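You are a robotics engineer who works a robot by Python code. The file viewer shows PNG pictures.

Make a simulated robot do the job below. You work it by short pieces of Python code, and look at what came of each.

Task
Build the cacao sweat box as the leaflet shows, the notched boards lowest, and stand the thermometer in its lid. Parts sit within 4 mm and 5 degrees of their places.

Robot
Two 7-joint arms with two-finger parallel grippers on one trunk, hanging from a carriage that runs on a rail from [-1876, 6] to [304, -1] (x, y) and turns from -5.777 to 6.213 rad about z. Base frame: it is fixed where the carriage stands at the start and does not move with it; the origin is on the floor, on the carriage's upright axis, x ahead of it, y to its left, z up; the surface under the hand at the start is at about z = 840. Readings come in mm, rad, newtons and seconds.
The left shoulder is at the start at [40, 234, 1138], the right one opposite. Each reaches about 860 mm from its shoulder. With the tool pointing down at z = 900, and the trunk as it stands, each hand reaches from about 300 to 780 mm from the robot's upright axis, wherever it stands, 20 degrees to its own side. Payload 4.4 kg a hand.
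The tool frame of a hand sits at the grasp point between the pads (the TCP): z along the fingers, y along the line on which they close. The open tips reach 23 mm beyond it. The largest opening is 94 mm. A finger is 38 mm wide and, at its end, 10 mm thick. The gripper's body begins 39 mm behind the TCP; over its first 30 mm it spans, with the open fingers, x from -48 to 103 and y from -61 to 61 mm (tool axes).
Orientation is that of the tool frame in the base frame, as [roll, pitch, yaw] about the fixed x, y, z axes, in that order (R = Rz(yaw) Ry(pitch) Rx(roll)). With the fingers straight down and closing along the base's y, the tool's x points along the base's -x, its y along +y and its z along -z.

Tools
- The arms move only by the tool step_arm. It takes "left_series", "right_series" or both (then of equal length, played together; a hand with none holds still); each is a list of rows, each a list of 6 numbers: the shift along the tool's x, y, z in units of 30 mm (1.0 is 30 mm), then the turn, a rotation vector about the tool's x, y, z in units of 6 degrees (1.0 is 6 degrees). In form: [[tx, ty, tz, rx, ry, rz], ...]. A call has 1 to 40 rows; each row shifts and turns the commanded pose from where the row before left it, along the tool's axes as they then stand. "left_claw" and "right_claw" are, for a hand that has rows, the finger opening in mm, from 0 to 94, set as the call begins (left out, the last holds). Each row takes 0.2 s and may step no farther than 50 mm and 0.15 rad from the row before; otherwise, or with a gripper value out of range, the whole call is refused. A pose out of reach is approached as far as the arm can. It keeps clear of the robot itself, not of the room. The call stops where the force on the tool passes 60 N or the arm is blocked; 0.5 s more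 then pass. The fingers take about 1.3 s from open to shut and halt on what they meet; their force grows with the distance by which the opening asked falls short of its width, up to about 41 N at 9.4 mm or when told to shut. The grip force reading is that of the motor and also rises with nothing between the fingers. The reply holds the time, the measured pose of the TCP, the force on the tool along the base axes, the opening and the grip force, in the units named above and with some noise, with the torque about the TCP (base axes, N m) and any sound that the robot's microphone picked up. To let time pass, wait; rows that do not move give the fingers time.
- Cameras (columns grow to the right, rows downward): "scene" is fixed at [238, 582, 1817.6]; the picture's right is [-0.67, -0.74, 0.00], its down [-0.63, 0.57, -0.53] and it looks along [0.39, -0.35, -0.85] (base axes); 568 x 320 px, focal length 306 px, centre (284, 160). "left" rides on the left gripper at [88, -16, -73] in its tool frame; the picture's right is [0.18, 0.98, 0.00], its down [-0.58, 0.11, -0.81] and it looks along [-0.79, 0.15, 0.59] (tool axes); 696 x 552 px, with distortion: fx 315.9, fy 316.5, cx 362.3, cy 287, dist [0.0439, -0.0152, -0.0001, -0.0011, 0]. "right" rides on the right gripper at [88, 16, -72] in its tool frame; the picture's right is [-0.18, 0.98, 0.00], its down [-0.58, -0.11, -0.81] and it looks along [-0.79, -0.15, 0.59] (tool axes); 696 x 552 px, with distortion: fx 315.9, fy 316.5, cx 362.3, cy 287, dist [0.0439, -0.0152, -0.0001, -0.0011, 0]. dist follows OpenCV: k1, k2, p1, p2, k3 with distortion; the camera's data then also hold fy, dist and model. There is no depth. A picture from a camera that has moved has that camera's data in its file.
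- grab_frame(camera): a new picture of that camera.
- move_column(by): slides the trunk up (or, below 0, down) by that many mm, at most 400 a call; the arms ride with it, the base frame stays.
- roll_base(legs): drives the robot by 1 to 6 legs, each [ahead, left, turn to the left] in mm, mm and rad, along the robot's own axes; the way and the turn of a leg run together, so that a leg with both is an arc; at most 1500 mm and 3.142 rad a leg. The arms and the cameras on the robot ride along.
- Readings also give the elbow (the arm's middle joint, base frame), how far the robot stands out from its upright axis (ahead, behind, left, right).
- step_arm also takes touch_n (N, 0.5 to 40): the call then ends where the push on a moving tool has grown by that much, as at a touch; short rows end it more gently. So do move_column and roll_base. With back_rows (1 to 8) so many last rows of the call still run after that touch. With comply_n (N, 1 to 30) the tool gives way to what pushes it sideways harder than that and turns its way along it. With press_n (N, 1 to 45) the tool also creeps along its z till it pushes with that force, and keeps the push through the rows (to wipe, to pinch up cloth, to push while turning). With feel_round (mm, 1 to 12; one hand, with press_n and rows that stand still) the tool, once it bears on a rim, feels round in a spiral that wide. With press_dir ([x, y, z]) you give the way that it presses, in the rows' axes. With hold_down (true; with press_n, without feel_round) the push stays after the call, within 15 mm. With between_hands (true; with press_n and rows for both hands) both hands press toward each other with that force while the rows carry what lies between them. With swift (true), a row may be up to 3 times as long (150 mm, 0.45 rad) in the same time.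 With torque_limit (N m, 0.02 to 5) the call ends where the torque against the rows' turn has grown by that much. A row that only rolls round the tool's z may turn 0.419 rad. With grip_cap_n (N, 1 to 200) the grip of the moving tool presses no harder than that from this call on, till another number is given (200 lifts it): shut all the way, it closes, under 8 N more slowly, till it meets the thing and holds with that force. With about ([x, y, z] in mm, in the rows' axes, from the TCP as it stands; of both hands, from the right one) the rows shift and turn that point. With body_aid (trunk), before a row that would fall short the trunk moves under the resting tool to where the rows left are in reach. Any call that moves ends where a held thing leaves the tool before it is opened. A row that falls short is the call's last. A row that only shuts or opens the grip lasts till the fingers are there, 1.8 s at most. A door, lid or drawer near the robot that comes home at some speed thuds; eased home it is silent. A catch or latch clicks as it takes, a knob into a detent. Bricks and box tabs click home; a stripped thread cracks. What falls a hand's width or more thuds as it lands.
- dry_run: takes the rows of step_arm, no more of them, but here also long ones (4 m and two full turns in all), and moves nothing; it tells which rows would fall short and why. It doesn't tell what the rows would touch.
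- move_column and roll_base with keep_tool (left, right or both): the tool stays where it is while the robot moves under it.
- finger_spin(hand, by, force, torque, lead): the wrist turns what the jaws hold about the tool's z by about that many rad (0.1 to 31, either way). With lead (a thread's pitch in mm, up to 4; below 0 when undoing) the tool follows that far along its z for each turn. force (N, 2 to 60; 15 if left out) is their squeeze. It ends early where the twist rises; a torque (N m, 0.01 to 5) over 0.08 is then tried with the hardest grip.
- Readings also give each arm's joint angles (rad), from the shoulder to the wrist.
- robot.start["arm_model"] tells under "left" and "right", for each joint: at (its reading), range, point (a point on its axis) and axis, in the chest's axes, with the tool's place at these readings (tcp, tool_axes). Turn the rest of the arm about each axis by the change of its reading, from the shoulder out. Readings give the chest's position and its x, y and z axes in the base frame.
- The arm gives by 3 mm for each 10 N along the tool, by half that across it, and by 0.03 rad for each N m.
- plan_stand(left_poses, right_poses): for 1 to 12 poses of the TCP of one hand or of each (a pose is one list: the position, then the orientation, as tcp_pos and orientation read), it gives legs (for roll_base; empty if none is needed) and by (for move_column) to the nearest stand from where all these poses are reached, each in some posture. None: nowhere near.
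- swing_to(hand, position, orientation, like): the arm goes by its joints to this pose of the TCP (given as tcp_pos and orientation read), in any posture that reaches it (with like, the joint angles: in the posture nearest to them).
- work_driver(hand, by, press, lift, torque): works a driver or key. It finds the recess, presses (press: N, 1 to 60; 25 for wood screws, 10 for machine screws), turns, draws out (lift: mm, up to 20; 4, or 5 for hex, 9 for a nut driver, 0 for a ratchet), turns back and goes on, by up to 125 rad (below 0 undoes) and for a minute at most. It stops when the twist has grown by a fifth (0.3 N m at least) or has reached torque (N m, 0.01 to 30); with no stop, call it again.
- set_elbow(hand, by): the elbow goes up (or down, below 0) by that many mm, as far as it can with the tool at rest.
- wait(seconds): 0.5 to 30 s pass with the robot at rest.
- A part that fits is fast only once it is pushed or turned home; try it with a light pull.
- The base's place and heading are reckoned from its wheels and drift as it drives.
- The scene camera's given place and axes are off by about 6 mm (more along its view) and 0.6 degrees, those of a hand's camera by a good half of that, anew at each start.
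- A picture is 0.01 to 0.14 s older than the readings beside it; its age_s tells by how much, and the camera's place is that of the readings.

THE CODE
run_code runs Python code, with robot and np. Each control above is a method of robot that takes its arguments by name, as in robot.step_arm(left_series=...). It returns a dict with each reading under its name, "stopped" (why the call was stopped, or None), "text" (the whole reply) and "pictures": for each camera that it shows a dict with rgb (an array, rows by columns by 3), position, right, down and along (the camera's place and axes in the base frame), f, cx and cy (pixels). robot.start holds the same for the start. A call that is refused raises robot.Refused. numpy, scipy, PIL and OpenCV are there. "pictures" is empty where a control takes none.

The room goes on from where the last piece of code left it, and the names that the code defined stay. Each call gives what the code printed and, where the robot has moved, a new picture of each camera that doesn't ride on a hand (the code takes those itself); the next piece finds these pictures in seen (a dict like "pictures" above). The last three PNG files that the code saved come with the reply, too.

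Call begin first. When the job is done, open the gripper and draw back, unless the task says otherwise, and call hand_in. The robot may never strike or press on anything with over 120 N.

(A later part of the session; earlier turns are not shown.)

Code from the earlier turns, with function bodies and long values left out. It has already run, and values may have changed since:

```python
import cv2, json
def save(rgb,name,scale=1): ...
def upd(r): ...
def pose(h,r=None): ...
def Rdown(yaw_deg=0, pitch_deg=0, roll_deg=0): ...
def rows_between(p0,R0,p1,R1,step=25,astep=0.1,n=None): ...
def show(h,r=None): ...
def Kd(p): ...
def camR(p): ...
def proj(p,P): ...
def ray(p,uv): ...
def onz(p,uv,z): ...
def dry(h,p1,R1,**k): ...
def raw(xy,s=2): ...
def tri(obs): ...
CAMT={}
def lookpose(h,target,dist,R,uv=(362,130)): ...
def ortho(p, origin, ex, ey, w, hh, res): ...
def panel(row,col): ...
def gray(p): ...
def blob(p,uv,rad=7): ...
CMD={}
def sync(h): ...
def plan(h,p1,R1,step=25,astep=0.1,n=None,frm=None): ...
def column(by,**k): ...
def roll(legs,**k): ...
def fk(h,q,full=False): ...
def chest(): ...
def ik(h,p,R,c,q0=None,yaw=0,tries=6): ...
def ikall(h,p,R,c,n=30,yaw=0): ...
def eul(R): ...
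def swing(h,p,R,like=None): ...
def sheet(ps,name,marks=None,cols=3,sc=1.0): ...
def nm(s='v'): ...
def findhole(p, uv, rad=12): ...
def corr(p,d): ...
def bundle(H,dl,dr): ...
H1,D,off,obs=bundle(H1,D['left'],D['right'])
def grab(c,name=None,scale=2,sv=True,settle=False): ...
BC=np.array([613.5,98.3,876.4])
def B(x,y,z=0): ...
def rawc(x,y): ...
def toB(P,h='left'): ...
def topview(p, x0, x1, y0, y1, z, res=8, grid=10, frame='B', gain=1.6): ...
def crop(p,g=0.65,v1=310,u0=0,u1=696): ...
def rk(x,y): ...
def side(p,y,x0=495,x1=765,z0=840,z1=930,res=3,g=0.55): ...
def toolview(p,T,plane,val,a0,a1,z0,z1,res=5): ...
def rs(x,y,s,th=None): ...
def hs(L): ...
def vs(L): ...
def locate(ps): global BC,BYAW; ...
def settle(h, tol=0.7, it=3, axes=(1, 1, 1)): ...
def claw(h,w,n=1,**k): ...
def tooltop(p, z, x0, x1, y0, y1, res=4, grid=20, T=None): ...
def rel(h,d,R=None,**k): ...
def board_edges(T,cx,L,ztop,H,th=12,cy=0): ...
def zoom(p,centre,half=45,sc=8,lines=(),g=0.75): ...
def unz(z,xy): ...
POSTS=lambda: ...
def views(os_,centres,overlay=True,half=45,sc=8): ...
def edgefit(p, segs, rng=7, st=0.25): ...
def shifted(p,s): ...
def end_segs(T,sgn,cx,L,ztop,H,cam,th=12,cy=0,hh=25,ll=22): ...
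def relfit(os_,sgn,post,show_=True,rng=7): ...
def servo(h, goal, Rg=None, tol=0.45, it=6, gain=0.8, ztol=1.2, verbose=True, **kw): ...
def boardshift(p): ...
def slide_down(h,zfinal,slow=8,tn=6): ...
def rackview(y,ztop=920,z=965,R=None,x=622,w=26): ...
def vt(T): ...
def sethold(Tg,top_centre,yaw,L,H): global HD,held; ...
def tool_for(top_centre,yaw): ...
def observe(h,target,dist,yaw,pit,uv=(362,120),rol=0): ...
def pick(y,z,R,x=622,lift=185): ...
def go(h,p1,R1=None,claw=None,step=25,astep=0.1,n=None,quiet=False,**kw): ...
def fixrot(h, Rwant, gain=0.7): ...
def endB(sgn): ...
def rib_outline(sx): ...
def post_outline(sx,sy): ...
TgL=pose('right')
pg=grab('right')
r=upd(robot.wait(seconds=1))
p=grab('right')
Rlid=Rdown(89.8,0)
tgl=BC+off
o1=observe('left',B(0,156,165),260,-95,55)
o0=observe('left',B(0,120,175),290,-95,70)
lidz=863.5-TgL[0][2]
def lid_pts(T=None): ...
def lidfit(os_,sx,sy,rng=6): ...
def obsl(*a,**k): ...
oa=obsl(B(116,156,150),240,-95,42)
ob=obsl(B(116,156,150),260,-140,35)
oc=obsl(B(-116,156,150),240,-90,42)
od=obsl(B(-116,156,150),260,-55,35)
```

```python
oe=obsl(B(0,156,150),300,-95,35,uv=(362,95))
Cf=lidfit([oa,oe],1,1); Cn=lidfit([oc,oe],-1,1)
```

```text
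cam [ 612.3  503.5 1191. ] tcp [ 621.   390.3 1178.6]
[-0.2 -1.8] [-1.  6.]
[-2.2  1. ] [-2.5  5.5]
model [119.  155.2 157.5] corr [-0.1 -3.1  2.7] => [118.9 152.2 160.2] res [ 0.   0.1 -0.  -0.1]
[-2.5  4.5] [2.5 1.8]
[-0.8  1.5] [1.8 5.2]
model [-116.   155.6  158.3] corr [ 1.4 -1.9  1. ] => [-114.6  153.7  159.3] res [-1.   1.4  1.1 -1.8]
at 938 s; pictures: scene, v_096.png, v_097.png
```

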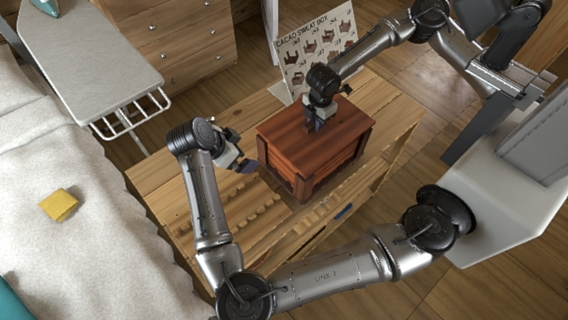

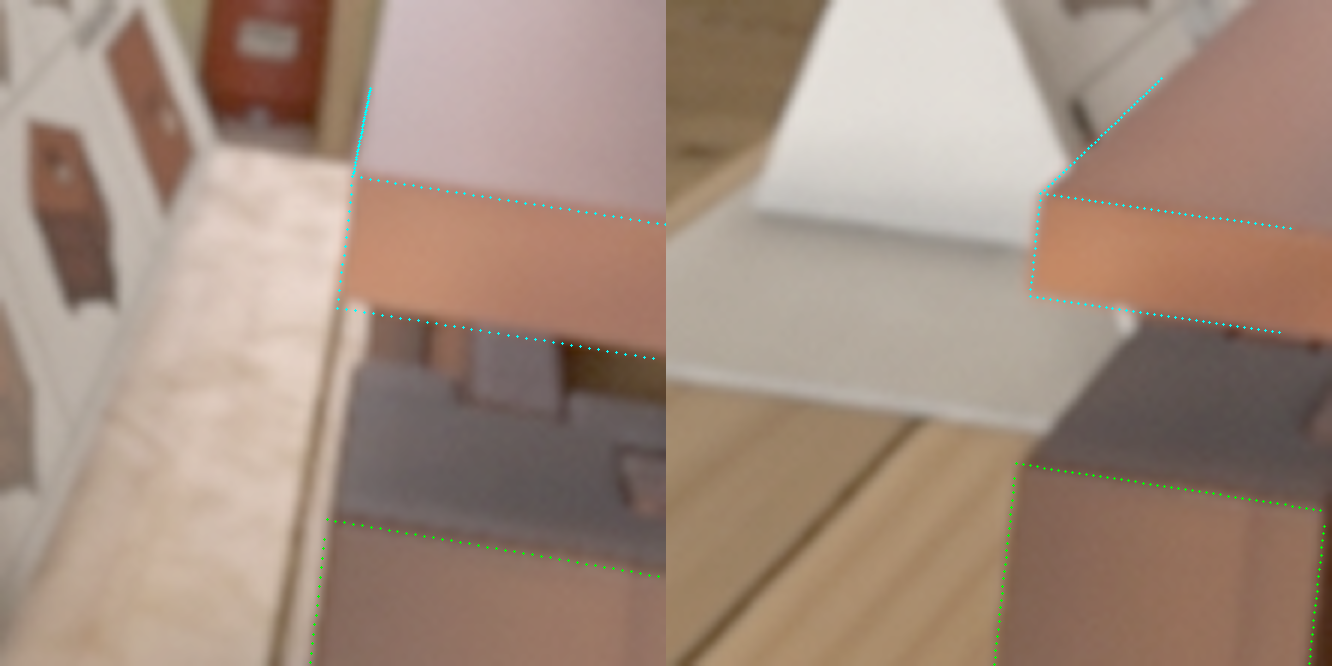

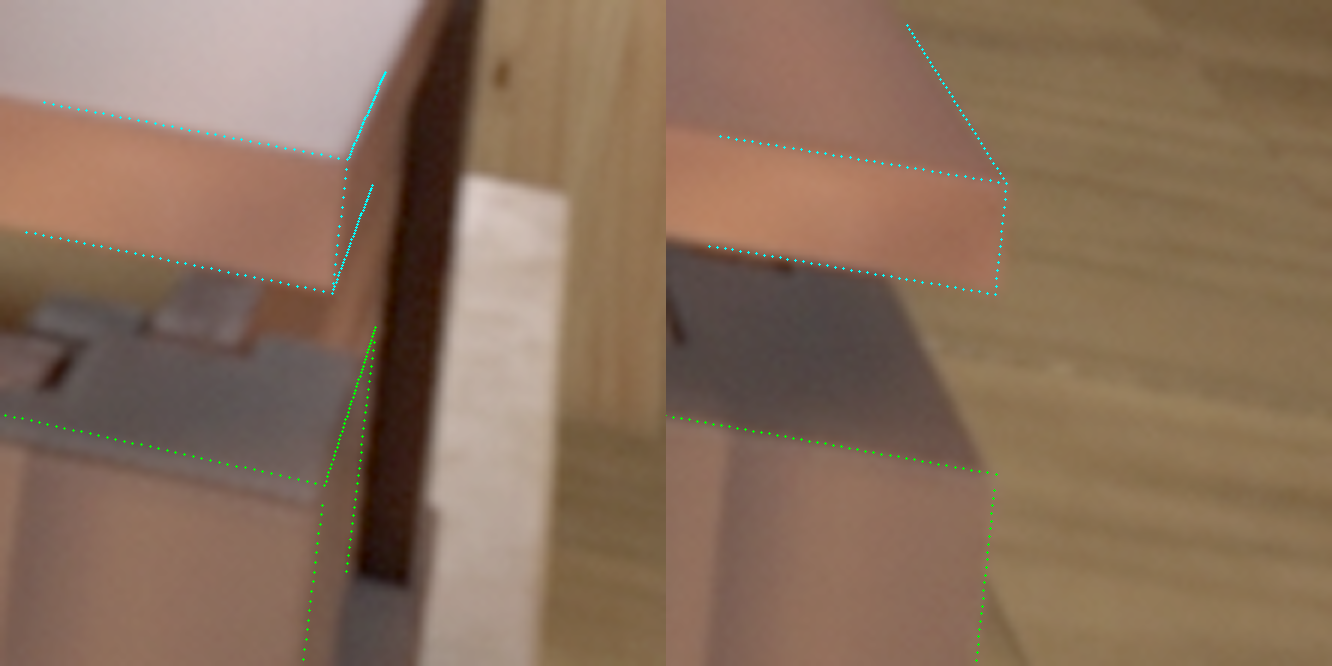

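```python
R=Rdown(-98,-12); tt=B(0,222,390)-R@CAMT['left'][0]; print(tt); dry('left',tt,R)
go('left',tt,R); upd(robot.wait(seconds=0.5)); of=grab('left'); of['lid']=lid_pts(); print(toB(of['position']))
a=topview(of,-130,130,130,180,140,4.5,grid=10,gain=1.8); b=topview(of,-130,130,130,180,173,4.5,grid=10,gain=1.5)
pr=grab('right')
save(hs([a,b,tooltop(pr,TgL[0][2]-889,-60,70,-25,25,7,10)]),nm())
```

```text
[ 620.   247.8 1175. ]
every row is in reach
left p [ 620.5  246.9 1174.2] rpy [0.26, 12.26, -97.49] F [-0.4, 0.6, -0.5] T [0.02, 0.01, 0.0] gap 93.8 gf 0.0 stop None
[ -1.2 220.8 390.4]
at 941 s; pictures: scene, v_098.png
```

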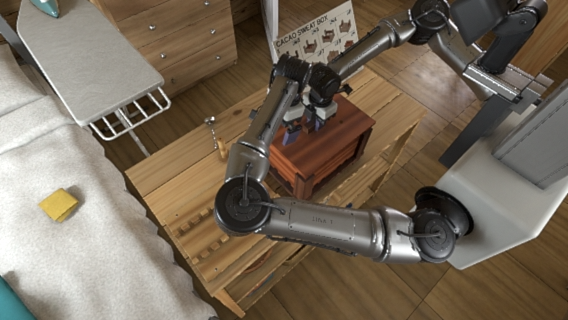

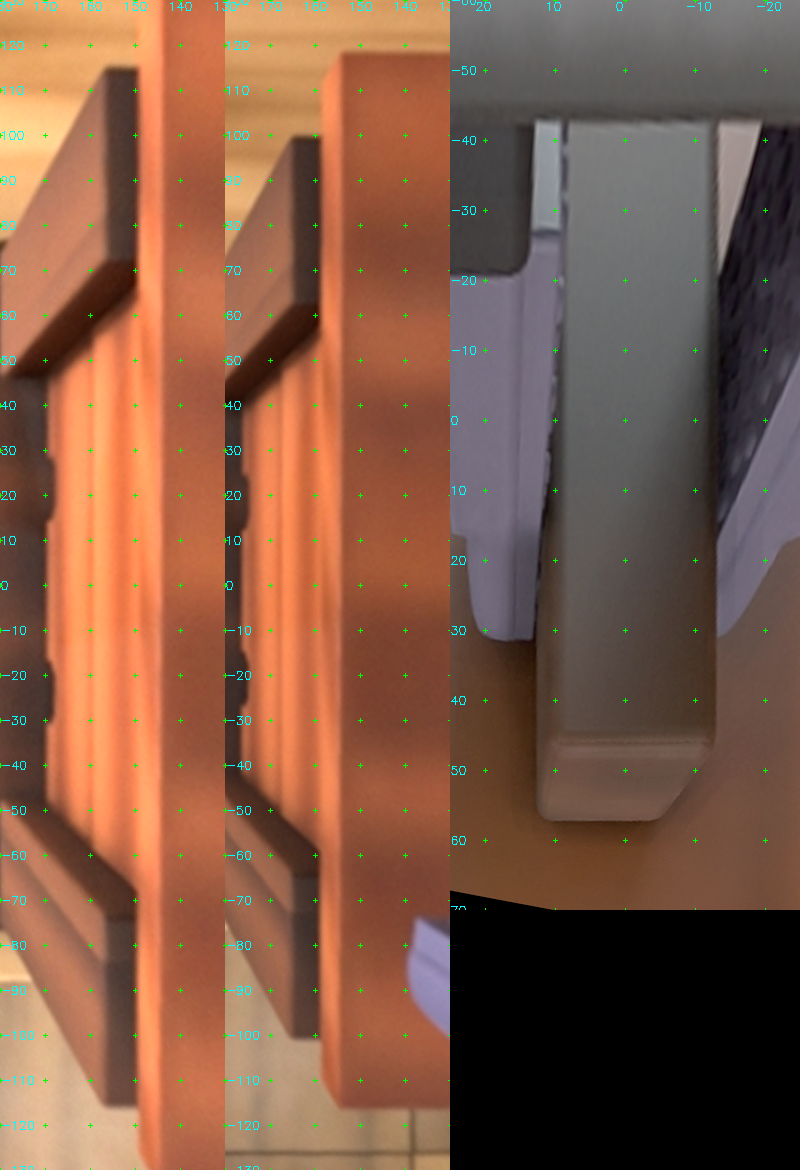

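```python
print(CMD['right'][0]); p0=pose('right')[0]
rel('right',[-1.5,3,-3],step=2,touch_n=4); upd(robot.wait(seconds=0.5)); print(pose('right')[0]-p0)
of=grab('left'); zt=173+pose('right')[0][2]-p0[2]
a=topview(of,-130,130,130,180,140,4.5,grid=10,gain=1.8); b=topview(of,-130,130,130,180,zt,4.5,grid=10,gain=1.5)
save(hs([a,b]),nm())
```

```text
[ 614.7   98.1 1074. ]
right p [ 613.8  100.6 1073.5] rpy [0.21, 0.23, 89.64] F [0.1, -0.8, -7.0] T [0.05, -0.03, -0.02] gap 23.8 gf 40.4 stop None
[-2.2  4.3 -2.6]
at 942 s; pictures: scene, v_099.png
```

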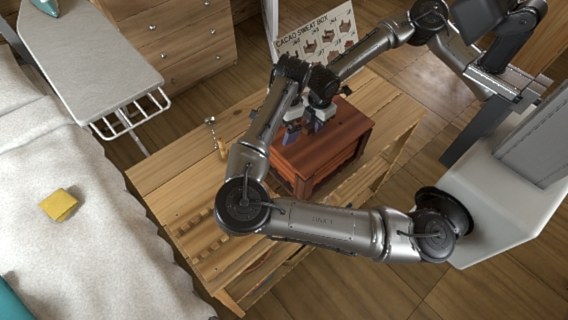

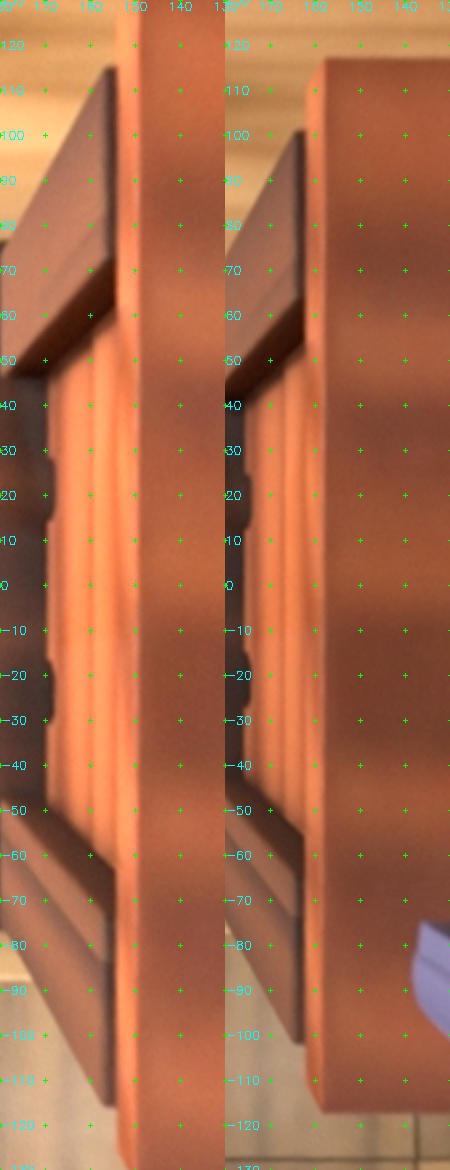

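```python
z0=pose('right')[0][2]
r=rel('right',[-0.2,-0.3,-22],step=1.5,touch_n=5)
r=upd(robot.wait(seconds=0.5)); show('right'); print(r['right_mean force'],pose('right')[0][2]-z0)
of=grab('left'); 
a=topview(of,-130,130,130,180,154,4.5,grid=10,gain=1.5)
save(hs([a,cv2.resize(crop(of,0.6),None,fx=1.8,fy=1.8)]),nm())
```

```text
** touch
right p [ 613.7  101.4 1056.4] rpy [0.09, 0.34, 89.7] F [0.5, -0.5, -4.6] T [-0.03, 0.26, 0.06] gap 23.8 gf 40.6 stop touch
right p [ 613.6  101.4 1056.4] rpy [0.09, 0.34, 89.7] F [-0.2, -0.1, -5.5] T [-0.18, -0.16, -0.01] gap 23.8 gf 40.8 stop None
[-0.29, -0.26, -5.33] -17.0
at 946 s; pictures: scene, v_100.png
```

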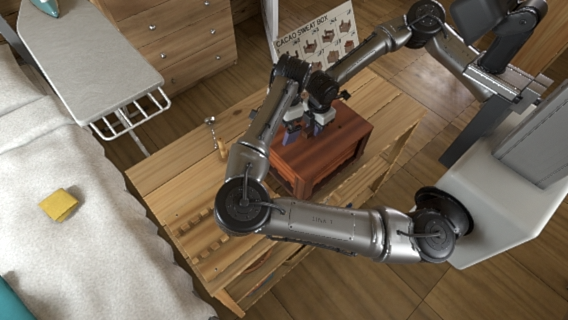

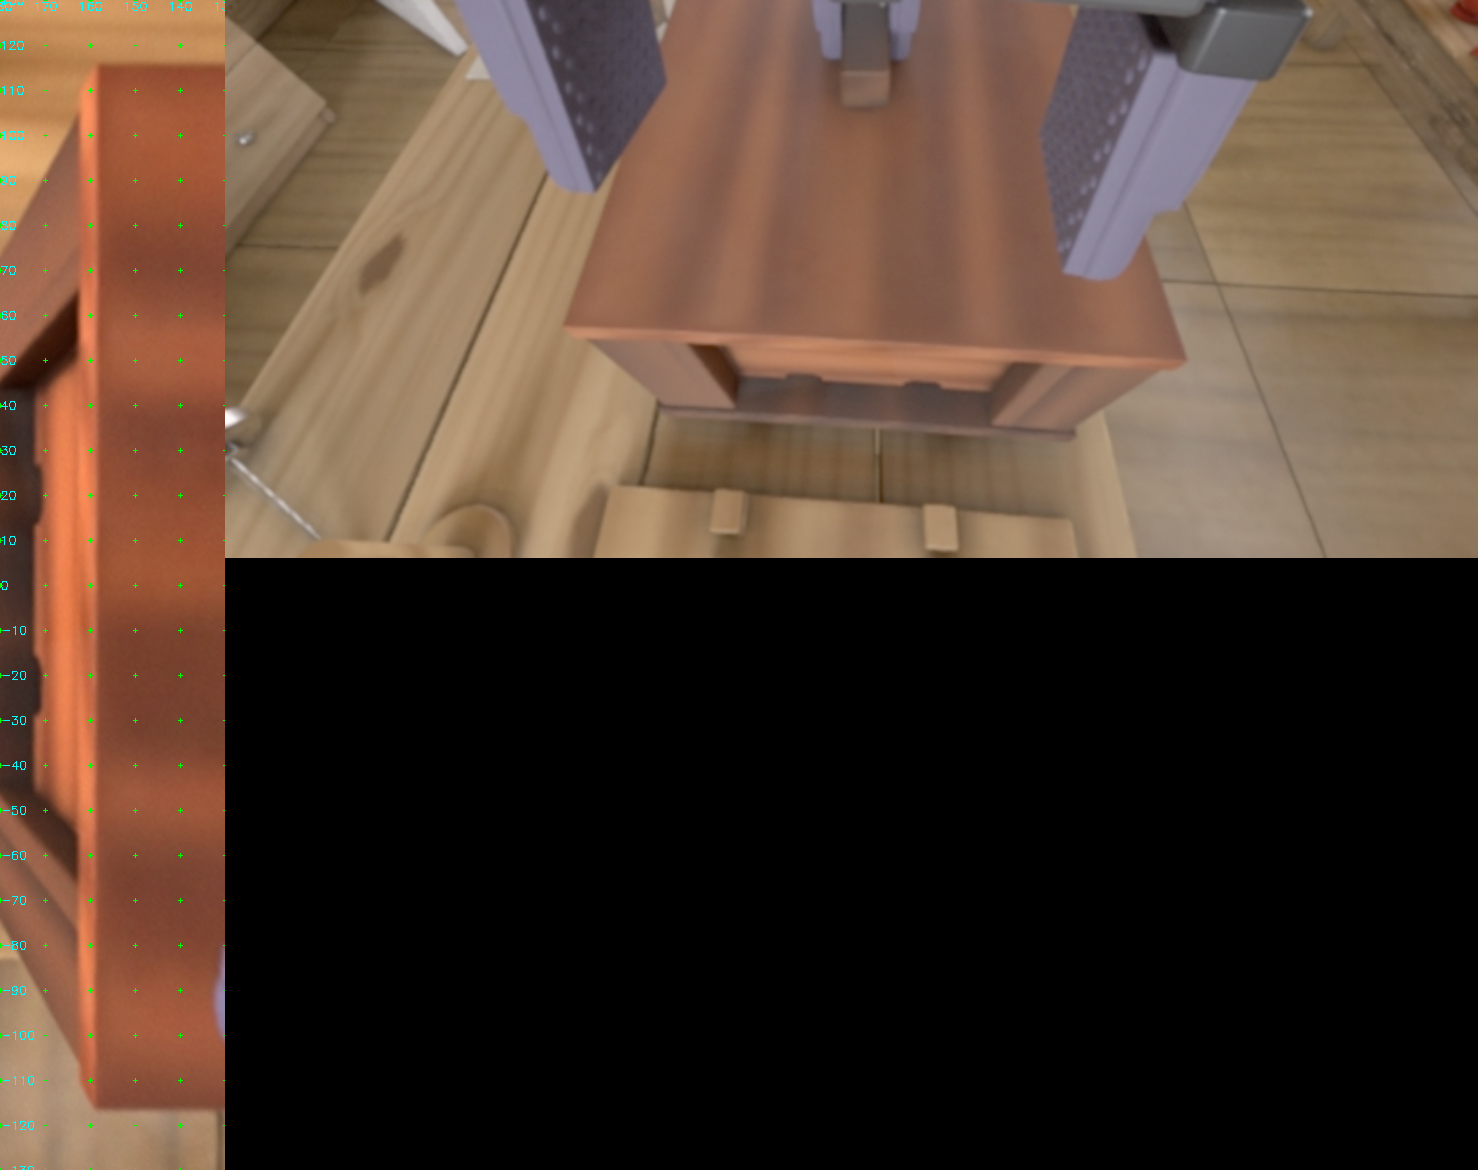

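```python
r=rel('right',[0,0,-2.5],step=1,touch_n=6); r=upd(robot.wait(seconds=0.5)); print(r['right_mean force'])
claw('right',50)
go('left',[620,400,1170],Rdown(-95,20),quiet=True)
rel('right',[0,0,40],step=6,touch_n=5,quiet=True); rel('right',[0,0,70],quiet=True,claw=94)
o0=observe('left',B(0,156,120),290,-95,55)
go('right',[620,-200,1180],Rdown(90,20),quiet=True)
o1=observe('right',B(0,-156,120),290,95,50)
save(vs([crop(o,0.6) for o in (o0,o1) if o]),nm(),2.2)
```

```text
** touch
right p [ 615.1  100.4 1055. ] rpy [0.21, 0.29, 89.7] F [0.1, -0.4, -5.9] T [0.05, -0.18, -0.01] gap 23.9 gf 41.1 stop touch
[0.3, -0.4, -5.76]
right p [ 615.1  100.4 1054.9] rpy [0.21, 0.29, 89.7] F [0.3, -1.0, 0.1] T [0.02, -0.02, -0.02] gap 49.9 gf 0.0 stop None
cam [ 616.3  542.  1045.2] tcp [ 622.1  427.5 1073.8]
cam [ 614.5 -344.9 1069. ] tcp [ 620.4 -227.1 1088. ]
at 962 s; pictures: scene, v_101.png
```

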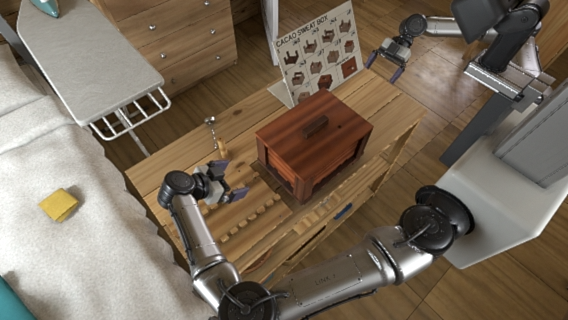

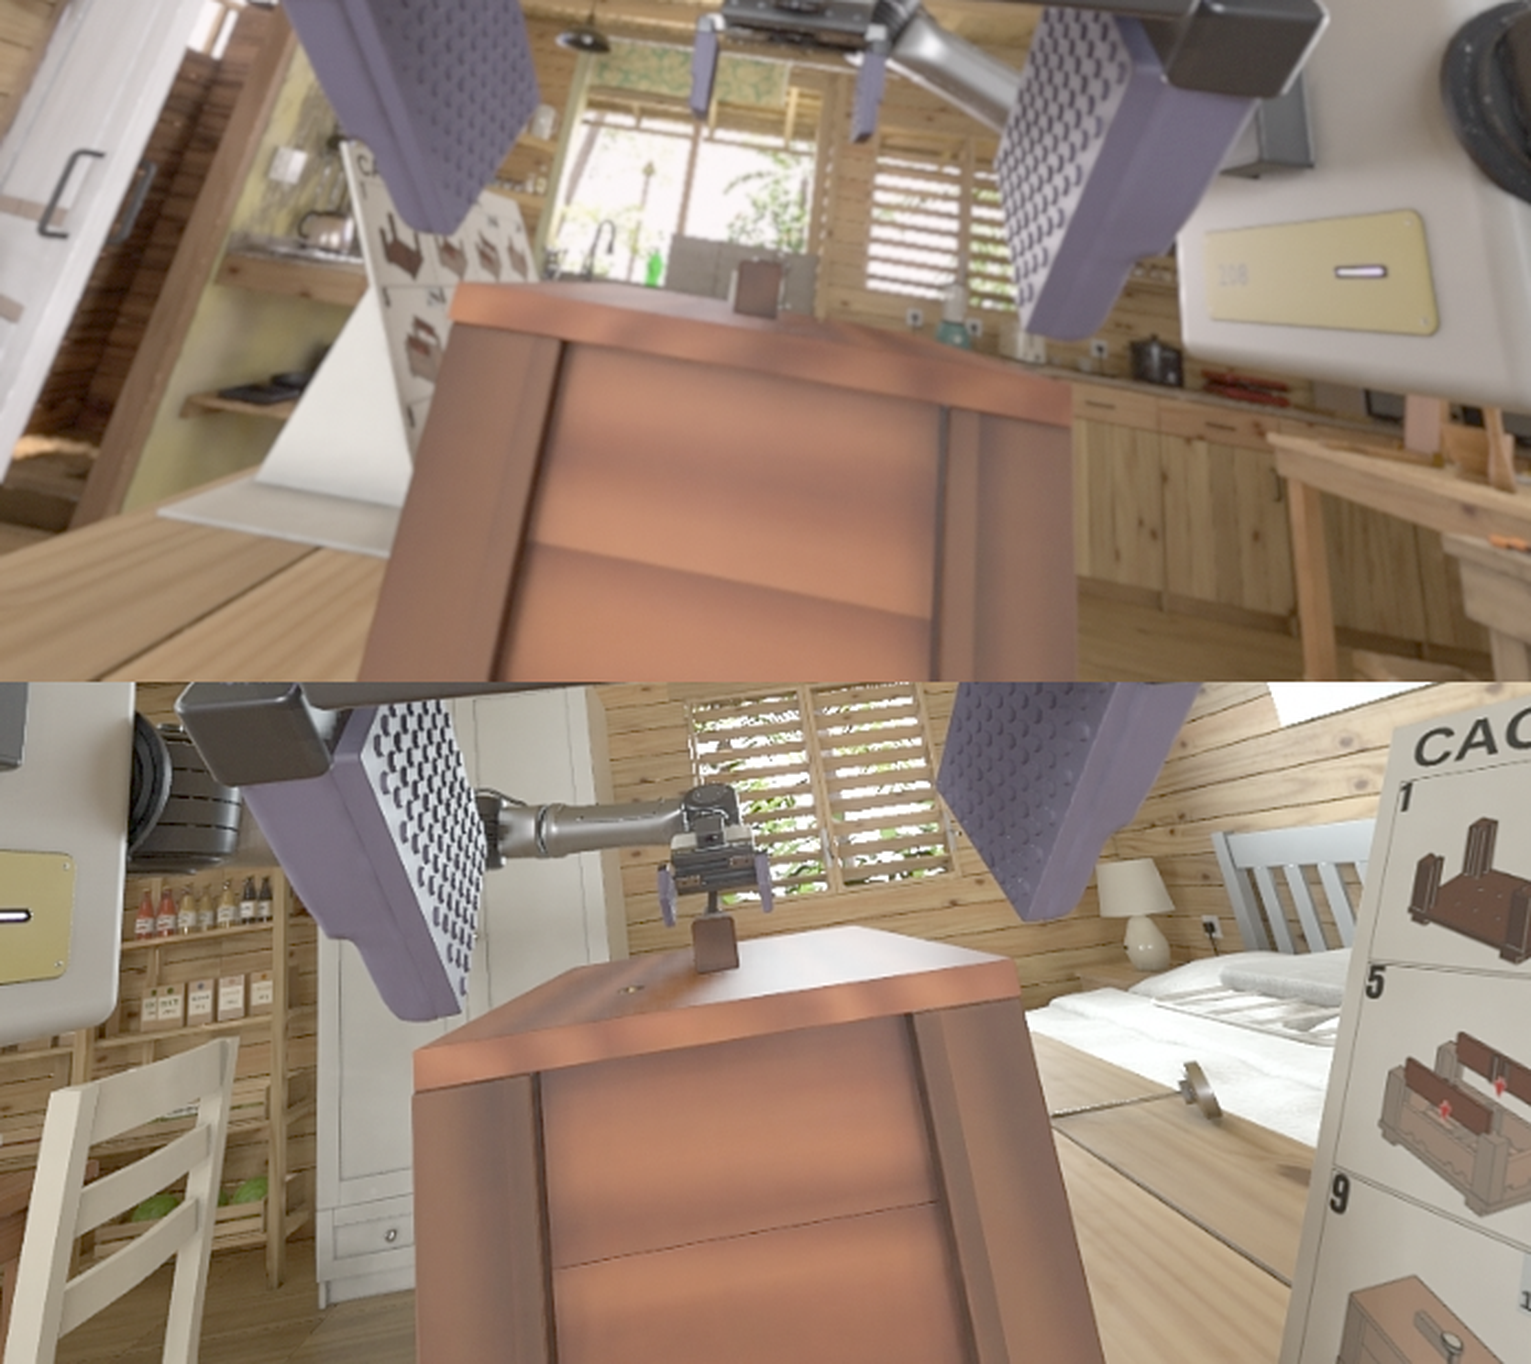

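```python
go('right',[580,-260,1190],Rdown(90,25),quiet=True)
go('left',[620,420,1150],Rdown(-25,0),quiet=True)
roll([[140,0,0]])
TH=[]
for yaw,pit,dist in [(-33,-8,290),(20,10,290),(-75,10,290)]:
    o=observe('left',[955,315,855],dist,yaw,pit,(362,125))
    if o: TH.append(o)
save(vs([crop(o,0.8) for o in TH]),nm(),1.6)
```

```text
None [291.4, -0.3, 1213.4] [292.1, -1.9, -0.002]
cam [ 865.3  345.5 1133.5] tcp [ 939.8  315.5 1043.4]
cam [ 801.7  234.8 1092.2] tcp [ 891.3  283.4 1030.2]
cam [ 887.1  475.4 1089.8] tcp [ 929.1  381.2 1030.2]
at 979 s; pictures: scene, v_102.png
```

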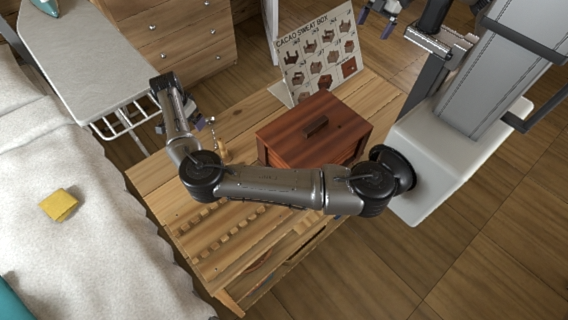

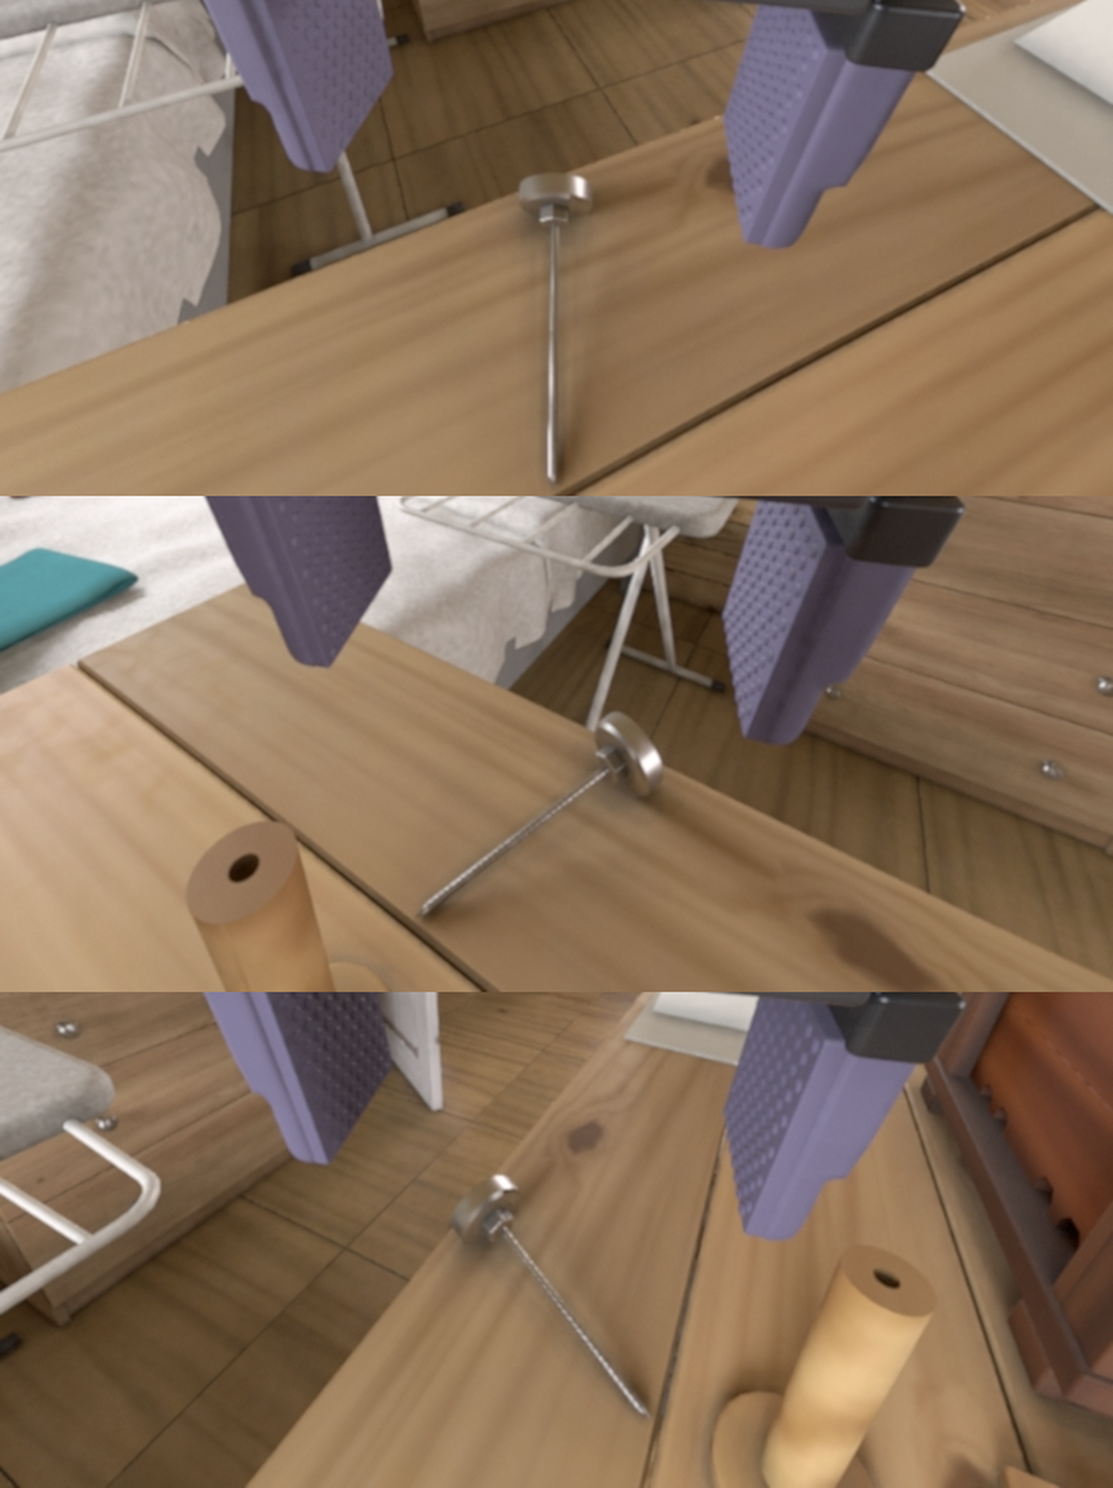

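```python
PTS={}
for n_,o in {'tip':[(552,484),(421,917),(647,1417)],'nut':[(554,221),(609,767),(503,1228)],'dial':[(555,191),(629,754),(486,1209)]}.items():
    X,e=tri([(TH[i],rs(x,y,1.6)) for i,(x,y) in enumerate(o)]); PTS[n_]=X; print(n_,X,e)
print('holder',tri([(TH[1],rs(244,867,1.6)),(TH[2],rs(887,1279,1.6))]))
d=PTS['nut']-PTS['tip']; print(np.linalg.norm(d),np.degrees(np.arctan2(d[1],d[0])),np.degrees(np.arcsin(d[2]/np.linalg.norm(d))))
u=d/np.linalg.norm(d); v=np.cross([0,0,1],u); v/=np.linalg.norm(v)
ims=[ortho(o,PTS['tip']-10*u+35*v,u,-v,180,70,7) for o in TH]
save(vs(ims),nm())
```

```text
tip [889.8 334.7 840.6] [0.2, 0.1, 0.1]
nut [986.6 289.8 860.6] [0.5, 0.9, 0.8]
dial [1001.6  282.9  861.2] [1.1, 0.8, 0.4]
holder (array([833.9, 332.4, 958.9]), [0.3, 0.3])
108.60457757450608 -24.866997882466386 10.603055719585454
at 979 s; pictures: v_103.png
```

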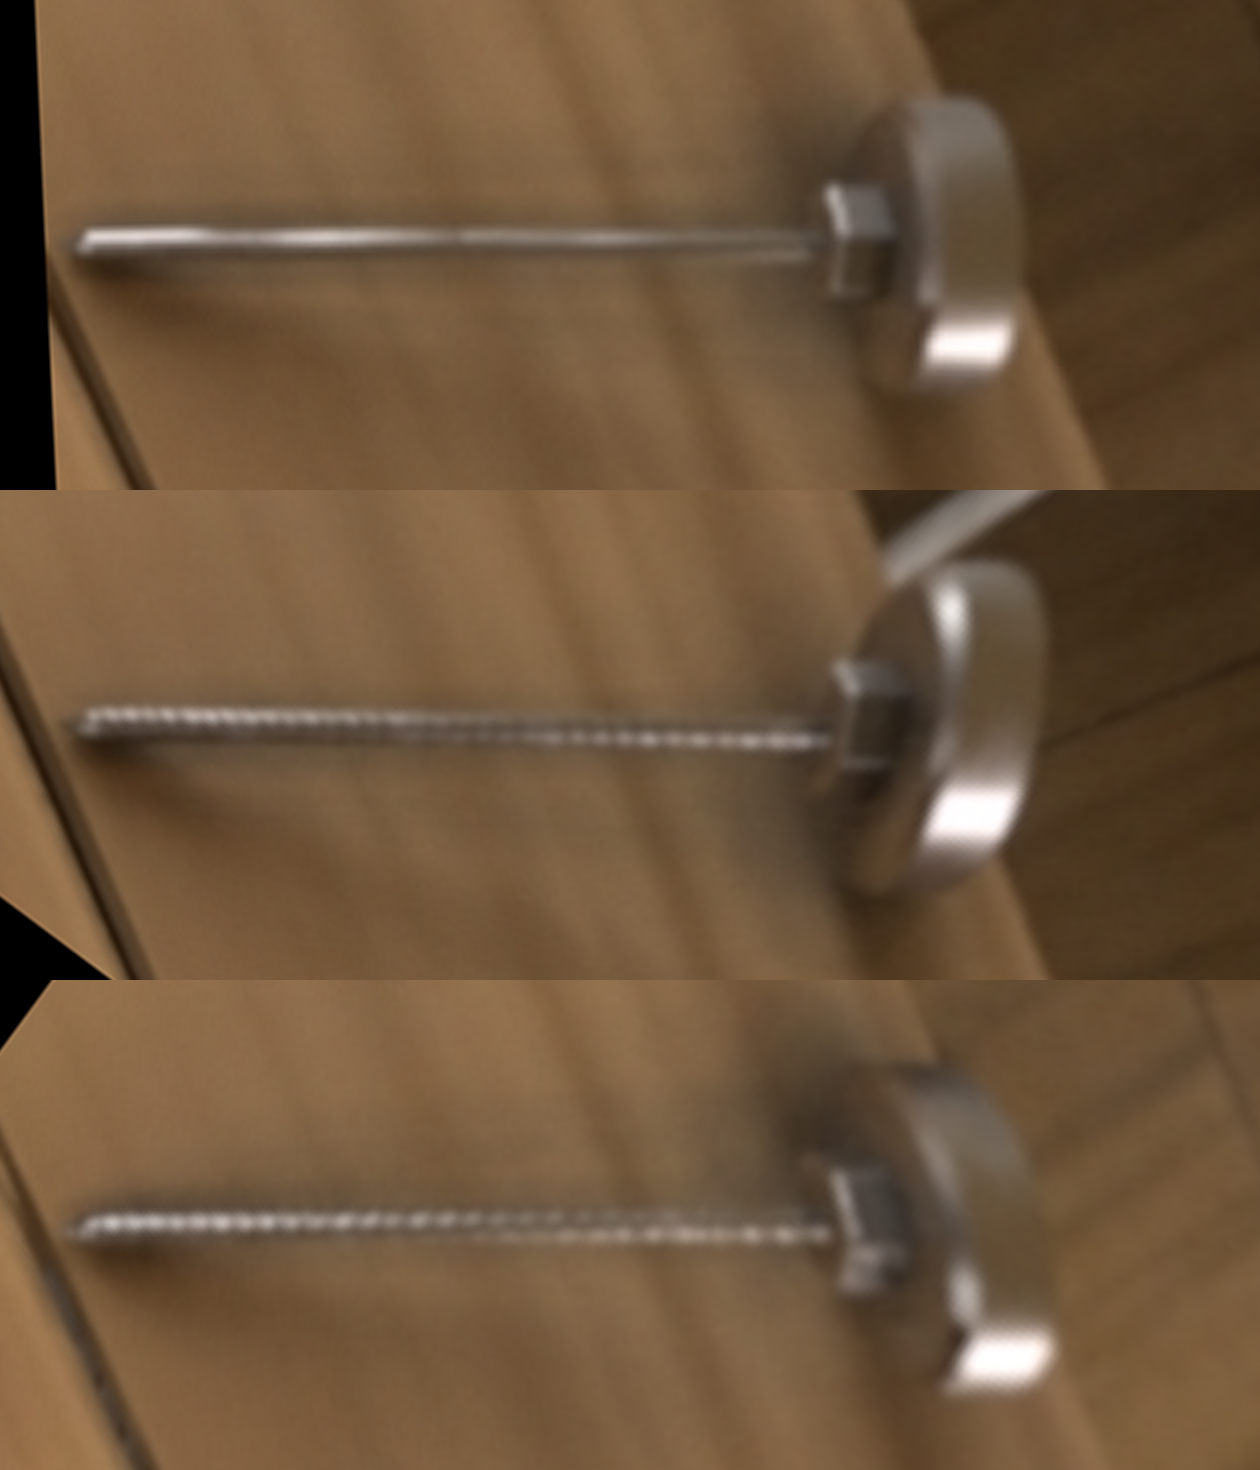

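```python
column(-60,keep_tool='both')
Rth=Rdown(-24.9,-8)
gpt=PTS['nut']-24*u; print(gpt)
tcp=np.array([gpt[0]+1.5,gpt[1]-0.7,868.5])
go('left',tcp+[0,0,170],Rth,claw=26,quiet=True)
dry('left',tcp,Rth)
go('left',tcp+[0,0,45],Rth,step=8,touch_n=3); upd(robot.wait(seconds=0.5))
p=grab('left'); save(hs([cv2.resize(crop(p,0.8,u0=150,u1=570),None,fx=2,fy=2,interpolation=cv2.INTER_CUBIC),ortho(p,PTS['tip']+150*u+35*v,-v,-u,70,160,5)]),nm()); print(CMD['left'][0])
```

```text
None [292.1, 0.4, 1142.7] [292.6, -1.9, -0.002]
[965.2 299.7 856.2]
every row is in reach
left p [965.8 298.4 912.2] rpy [0.09, 7.96, -24.84] F [0.3, 0.3, -0.4] T [-0.04, -0.01, -0.02] gap 26.1 gf 0.1 stop None
[966.7 299.  913.5]
at 989 s; pictures: scene, v_104.png
```

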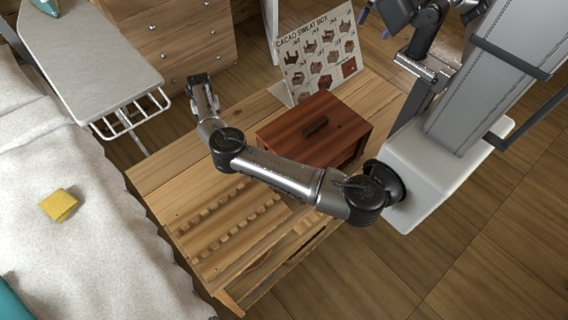

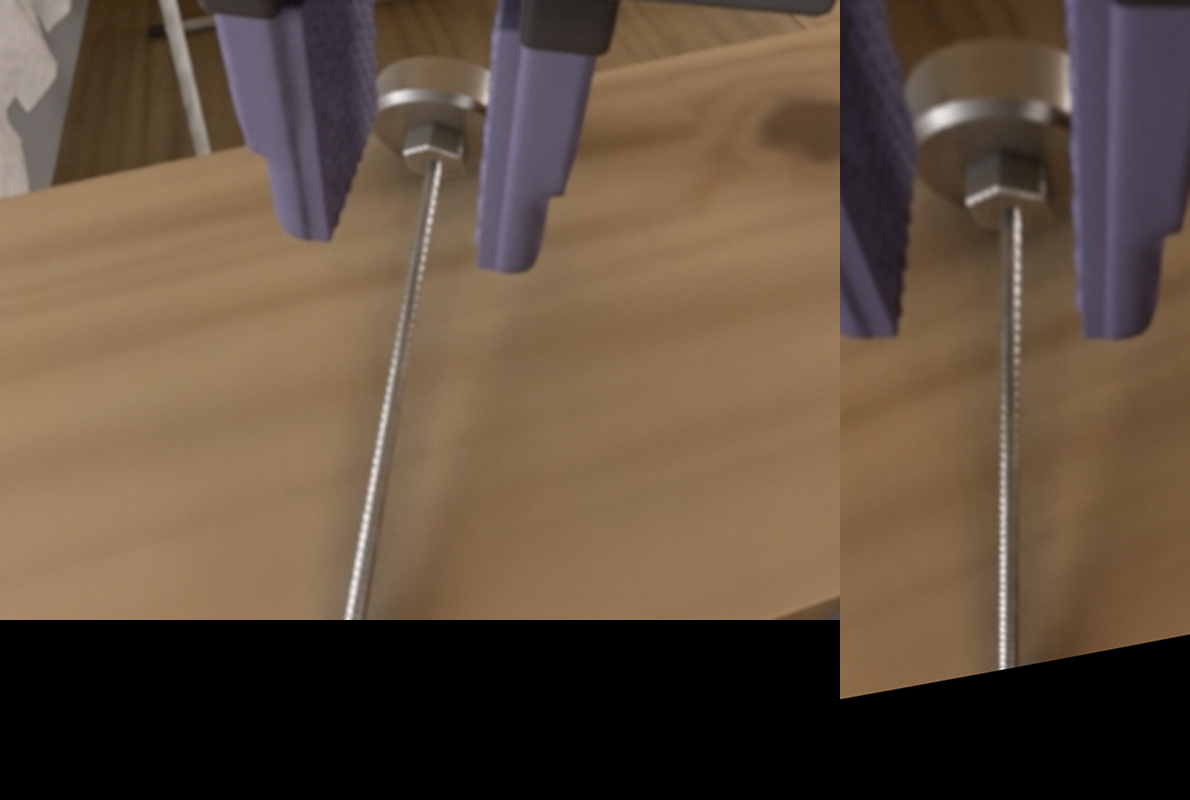

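```python
r=go('left',tcp+[0.5,0.9,10],Rth,step=4,touch_n=2)
if not r['stopped']:
    r=go('left',tcp+[0.5,0.9,0],Rth,step=1.5,touch_n=2); upd(robot.wait(seconds=0.5))
    p=grab('left'); save(cv2.resize(crop(p,0.8,u0=150,u1=570),None,fx=2.5,fy=2.5,interpolation=cv2.INTER_CUBIC),nm())
    print('lateral',(pose('left')[0]-gpt)@v-1.0)
```

```text
left p [966.5 300.4 879.7] rpy [0.09, 7.96, -24.84] F [-0.3, 0.3, 0.7] T [0.0, -0.03, 0.0] gap 26.1 gf 0.1 stop None
left p [966.8 300.2 870.1] rpy [0.09, 7.96, -24.84] F [0.0, 0.0, -0.9] T [-0.03, -0.01, -0.02] gap 26.1 gf 0.1 stop None
lateral -0.019352584010973395
at 993 s; pictures: scene, v_105.png
```

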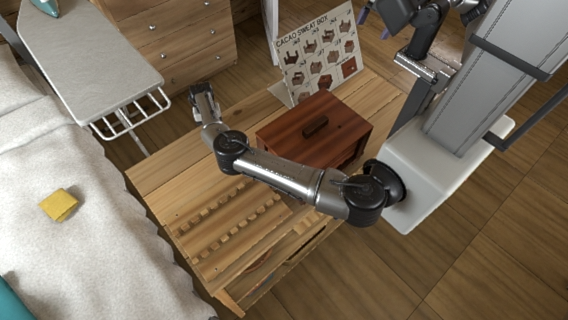

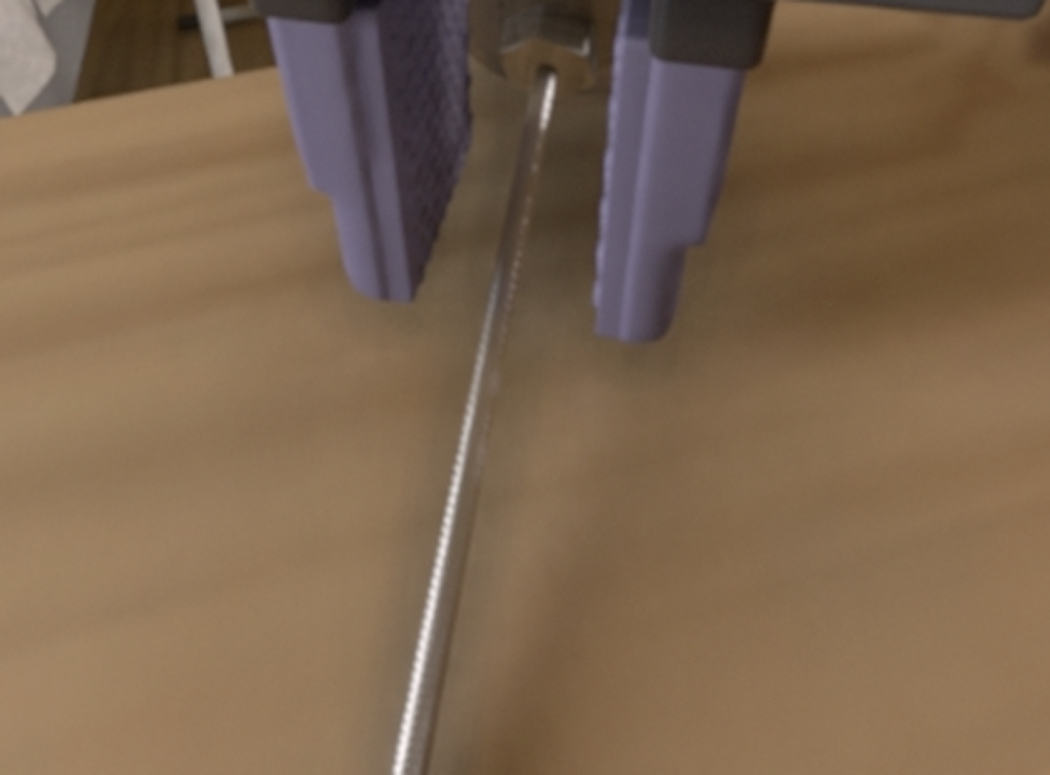

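```python
rel('left',[0,0,-2],step=1,touch_n=2)
claw('left',12); claw('left',0); r=upd(robot.wait(seconds=0.5)); show('left'); TgT=pose('left'); pg=grab('left')
rel('left',[0,0,20],step=4); r=upd(robot.wait(seconds=1)); print(r['left_mean force'])
p=grab('left'); save(hs([cv2.resize(crop(q,0.8,u0=200,u1=520),None,fx=2.4,fy=2.4,interpolation=cv2.INTER_CUBIC) for q in (pg,p)]),nm())
```

```text
left p [968.5 298.5 867.7] rpy [0.09, 7.96, -24.84] F [-0.3, -0.1, 0.0] T [0.02, -0.02, 0.0] gap 26.1 gf 0.0 stop None
left p [966.5 299.1 867.8] rpy [0.09, 7.96, -24.84] F [0.0, 0.7, -0.1] T [0.02, 0.0, -0.03] gap 11.6 gf 0.1 stop None
left p [966.5 299.2 867.8] rpy [0.09, 7.96, -24.84] F [0.4, 0.1, -0.3] T [0.02, 0.02, 0.02] gap 2.8 gf 41.4 stop None
left p [966.5 299.1 867.8] rpy [0.09, 7.96, -24.84] F [-0.3, 0.1, -0.1] T [0.01, 0.0, 0.01] gap 2.8 gf 41.3 stop None
left p [966.6 299.5 887.6] rpy [0.09, 8.02, -24.84] F [0.4, -0.4, 0.0] T [-0.01, 0.03, -0.02] gap 2.8 gf 41.0 stop None
[-0.23, 0.24, -0.45]
at 998 s; pictures: scene, v_106.png
```

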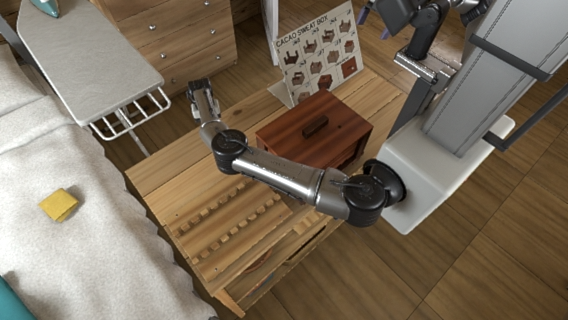

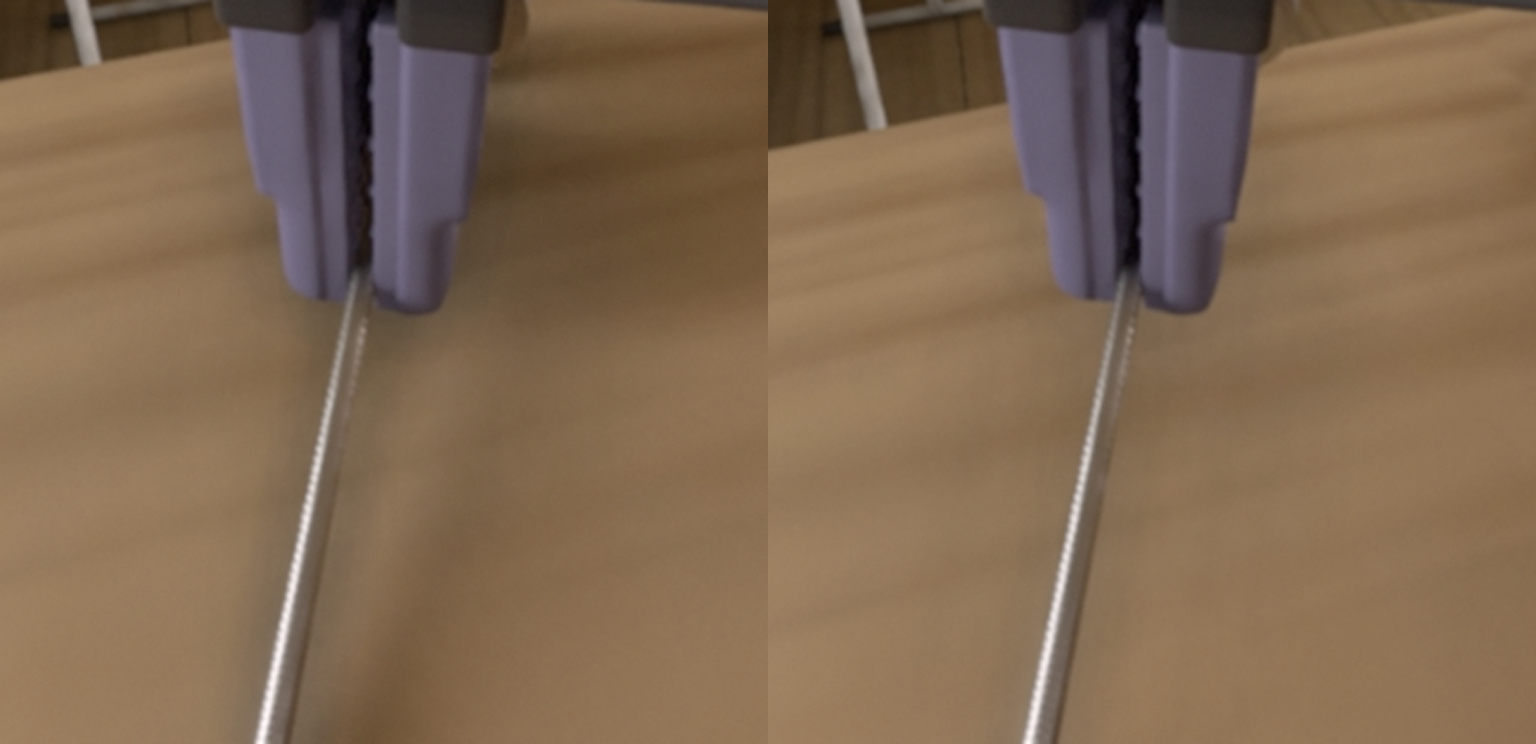

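```python
tipP=PTS['tip'].copy(); tipP[2]=841.8; uu=(PTS['nut']-tipP)/np.linalg.norm(PTS['nut']-tipP)
nutT=TgT[1].T@(PTS['nut']-TgT[0]); uT=TgT[1].T@uu; nutT[1]=0; uT[1]=0; uT/=np.linalg.norm(uT); print(nutT,uT.round(3).tolist())
rel('left',[0,0,110],step=12,quiet=True)
go('left',[880,330,1140],Rdown(-40,0),step=15,quiet=True)
column(70,keep_tool='left')
roll([[-140,0,0]])
RL=Rdown(-90,27); dialW=np.array([640,70,1175.])
tL=dialW-RL@(nutT+14.5*uT); print(tL,(RL@-uT).round(3).tolist())
show('right'); dry('left',tL,RL)
```

```text
[-23.    0.    4.1] [-0.951, 0.0, -0.308]
None [290.6, -0.4, 1209.1] [292.6, -1.9, -0.002]
None [151.0, -1.9, 1210.0] [148.4, -1.8, -0.004]
[ 640.   102.6 1158. ] [-0.0, 0.708, -0.706]
right p [ 579.4 -262.1 1260.5] rpy [0.21, -24.98, 89.7] F [0.3, -0.7, -0.4] T [0.02, 0.01, -0.02] gap 93.9 gf 0.1 stop None
every row is in reach
at 1007 s; pictures: scene
```

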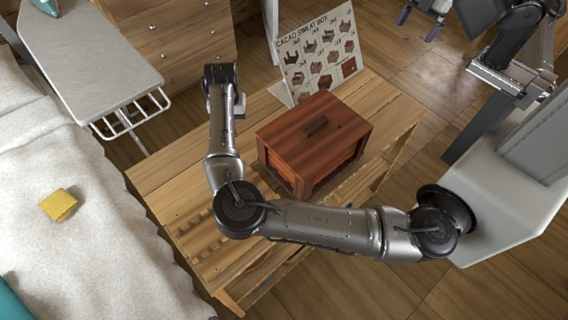

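```python
holeW=B(-45,-69,154)+off
HV=[]
for yaw,pit,dist in [(50,-15,230),(50,15,230),(110,0,230)]:
    o=observe('right',holeW,dist,yaw,pit,(362,105))
    if o: HV.append(o)
uvs=[blob(o,proj(o,holeW)[0],9) for o in HV]
hole,e=tri(list(zip(HV,uvs))); print(hole,e,toB(hole,'right'))
R=Rdown(98,-12); tt=B(0,-222,390)-R@CAMT['right'][0]
go('right',tt,R); upd(robot.wait(seconds=0.5)); of=grab('right')
a=topview(of,-130,130,-185,-135,154,4,grid=10,gain=1.5); b=topview(of,-130,130,-185,-135,0,4,grid=10,gain=1.8)
save(hs([a,b]+[topview(o,-60,-30,-84,-54,154,12,grid=5) for o in HV]),nm())
```

```text
cam [ 534.6   14.6 1262.9] tcp [ 588.2   53.3 1165. ]
cam [ 465.7  -70.3 1213.7] tcp [ 542.2   -1.6 1162.2]
cam [ 586.5  -65.3 1246.2] tcp [ 570.3   23.8 1168.3]
[ 570.    31.1 1031.1] [0.6, 0.2, 0.4] [-44.3 -67.3 155.1]
right p [ 622.6  -55.3 1178.1] rpy [-0.09, 12.15, 97.9] F [-0.1, -0.4, -0.5] T [-0.03, -0.04, 0.01] gap 93.9 gf 0.0 stop None
at 1019 s; pictures: scene, v_107.png
```

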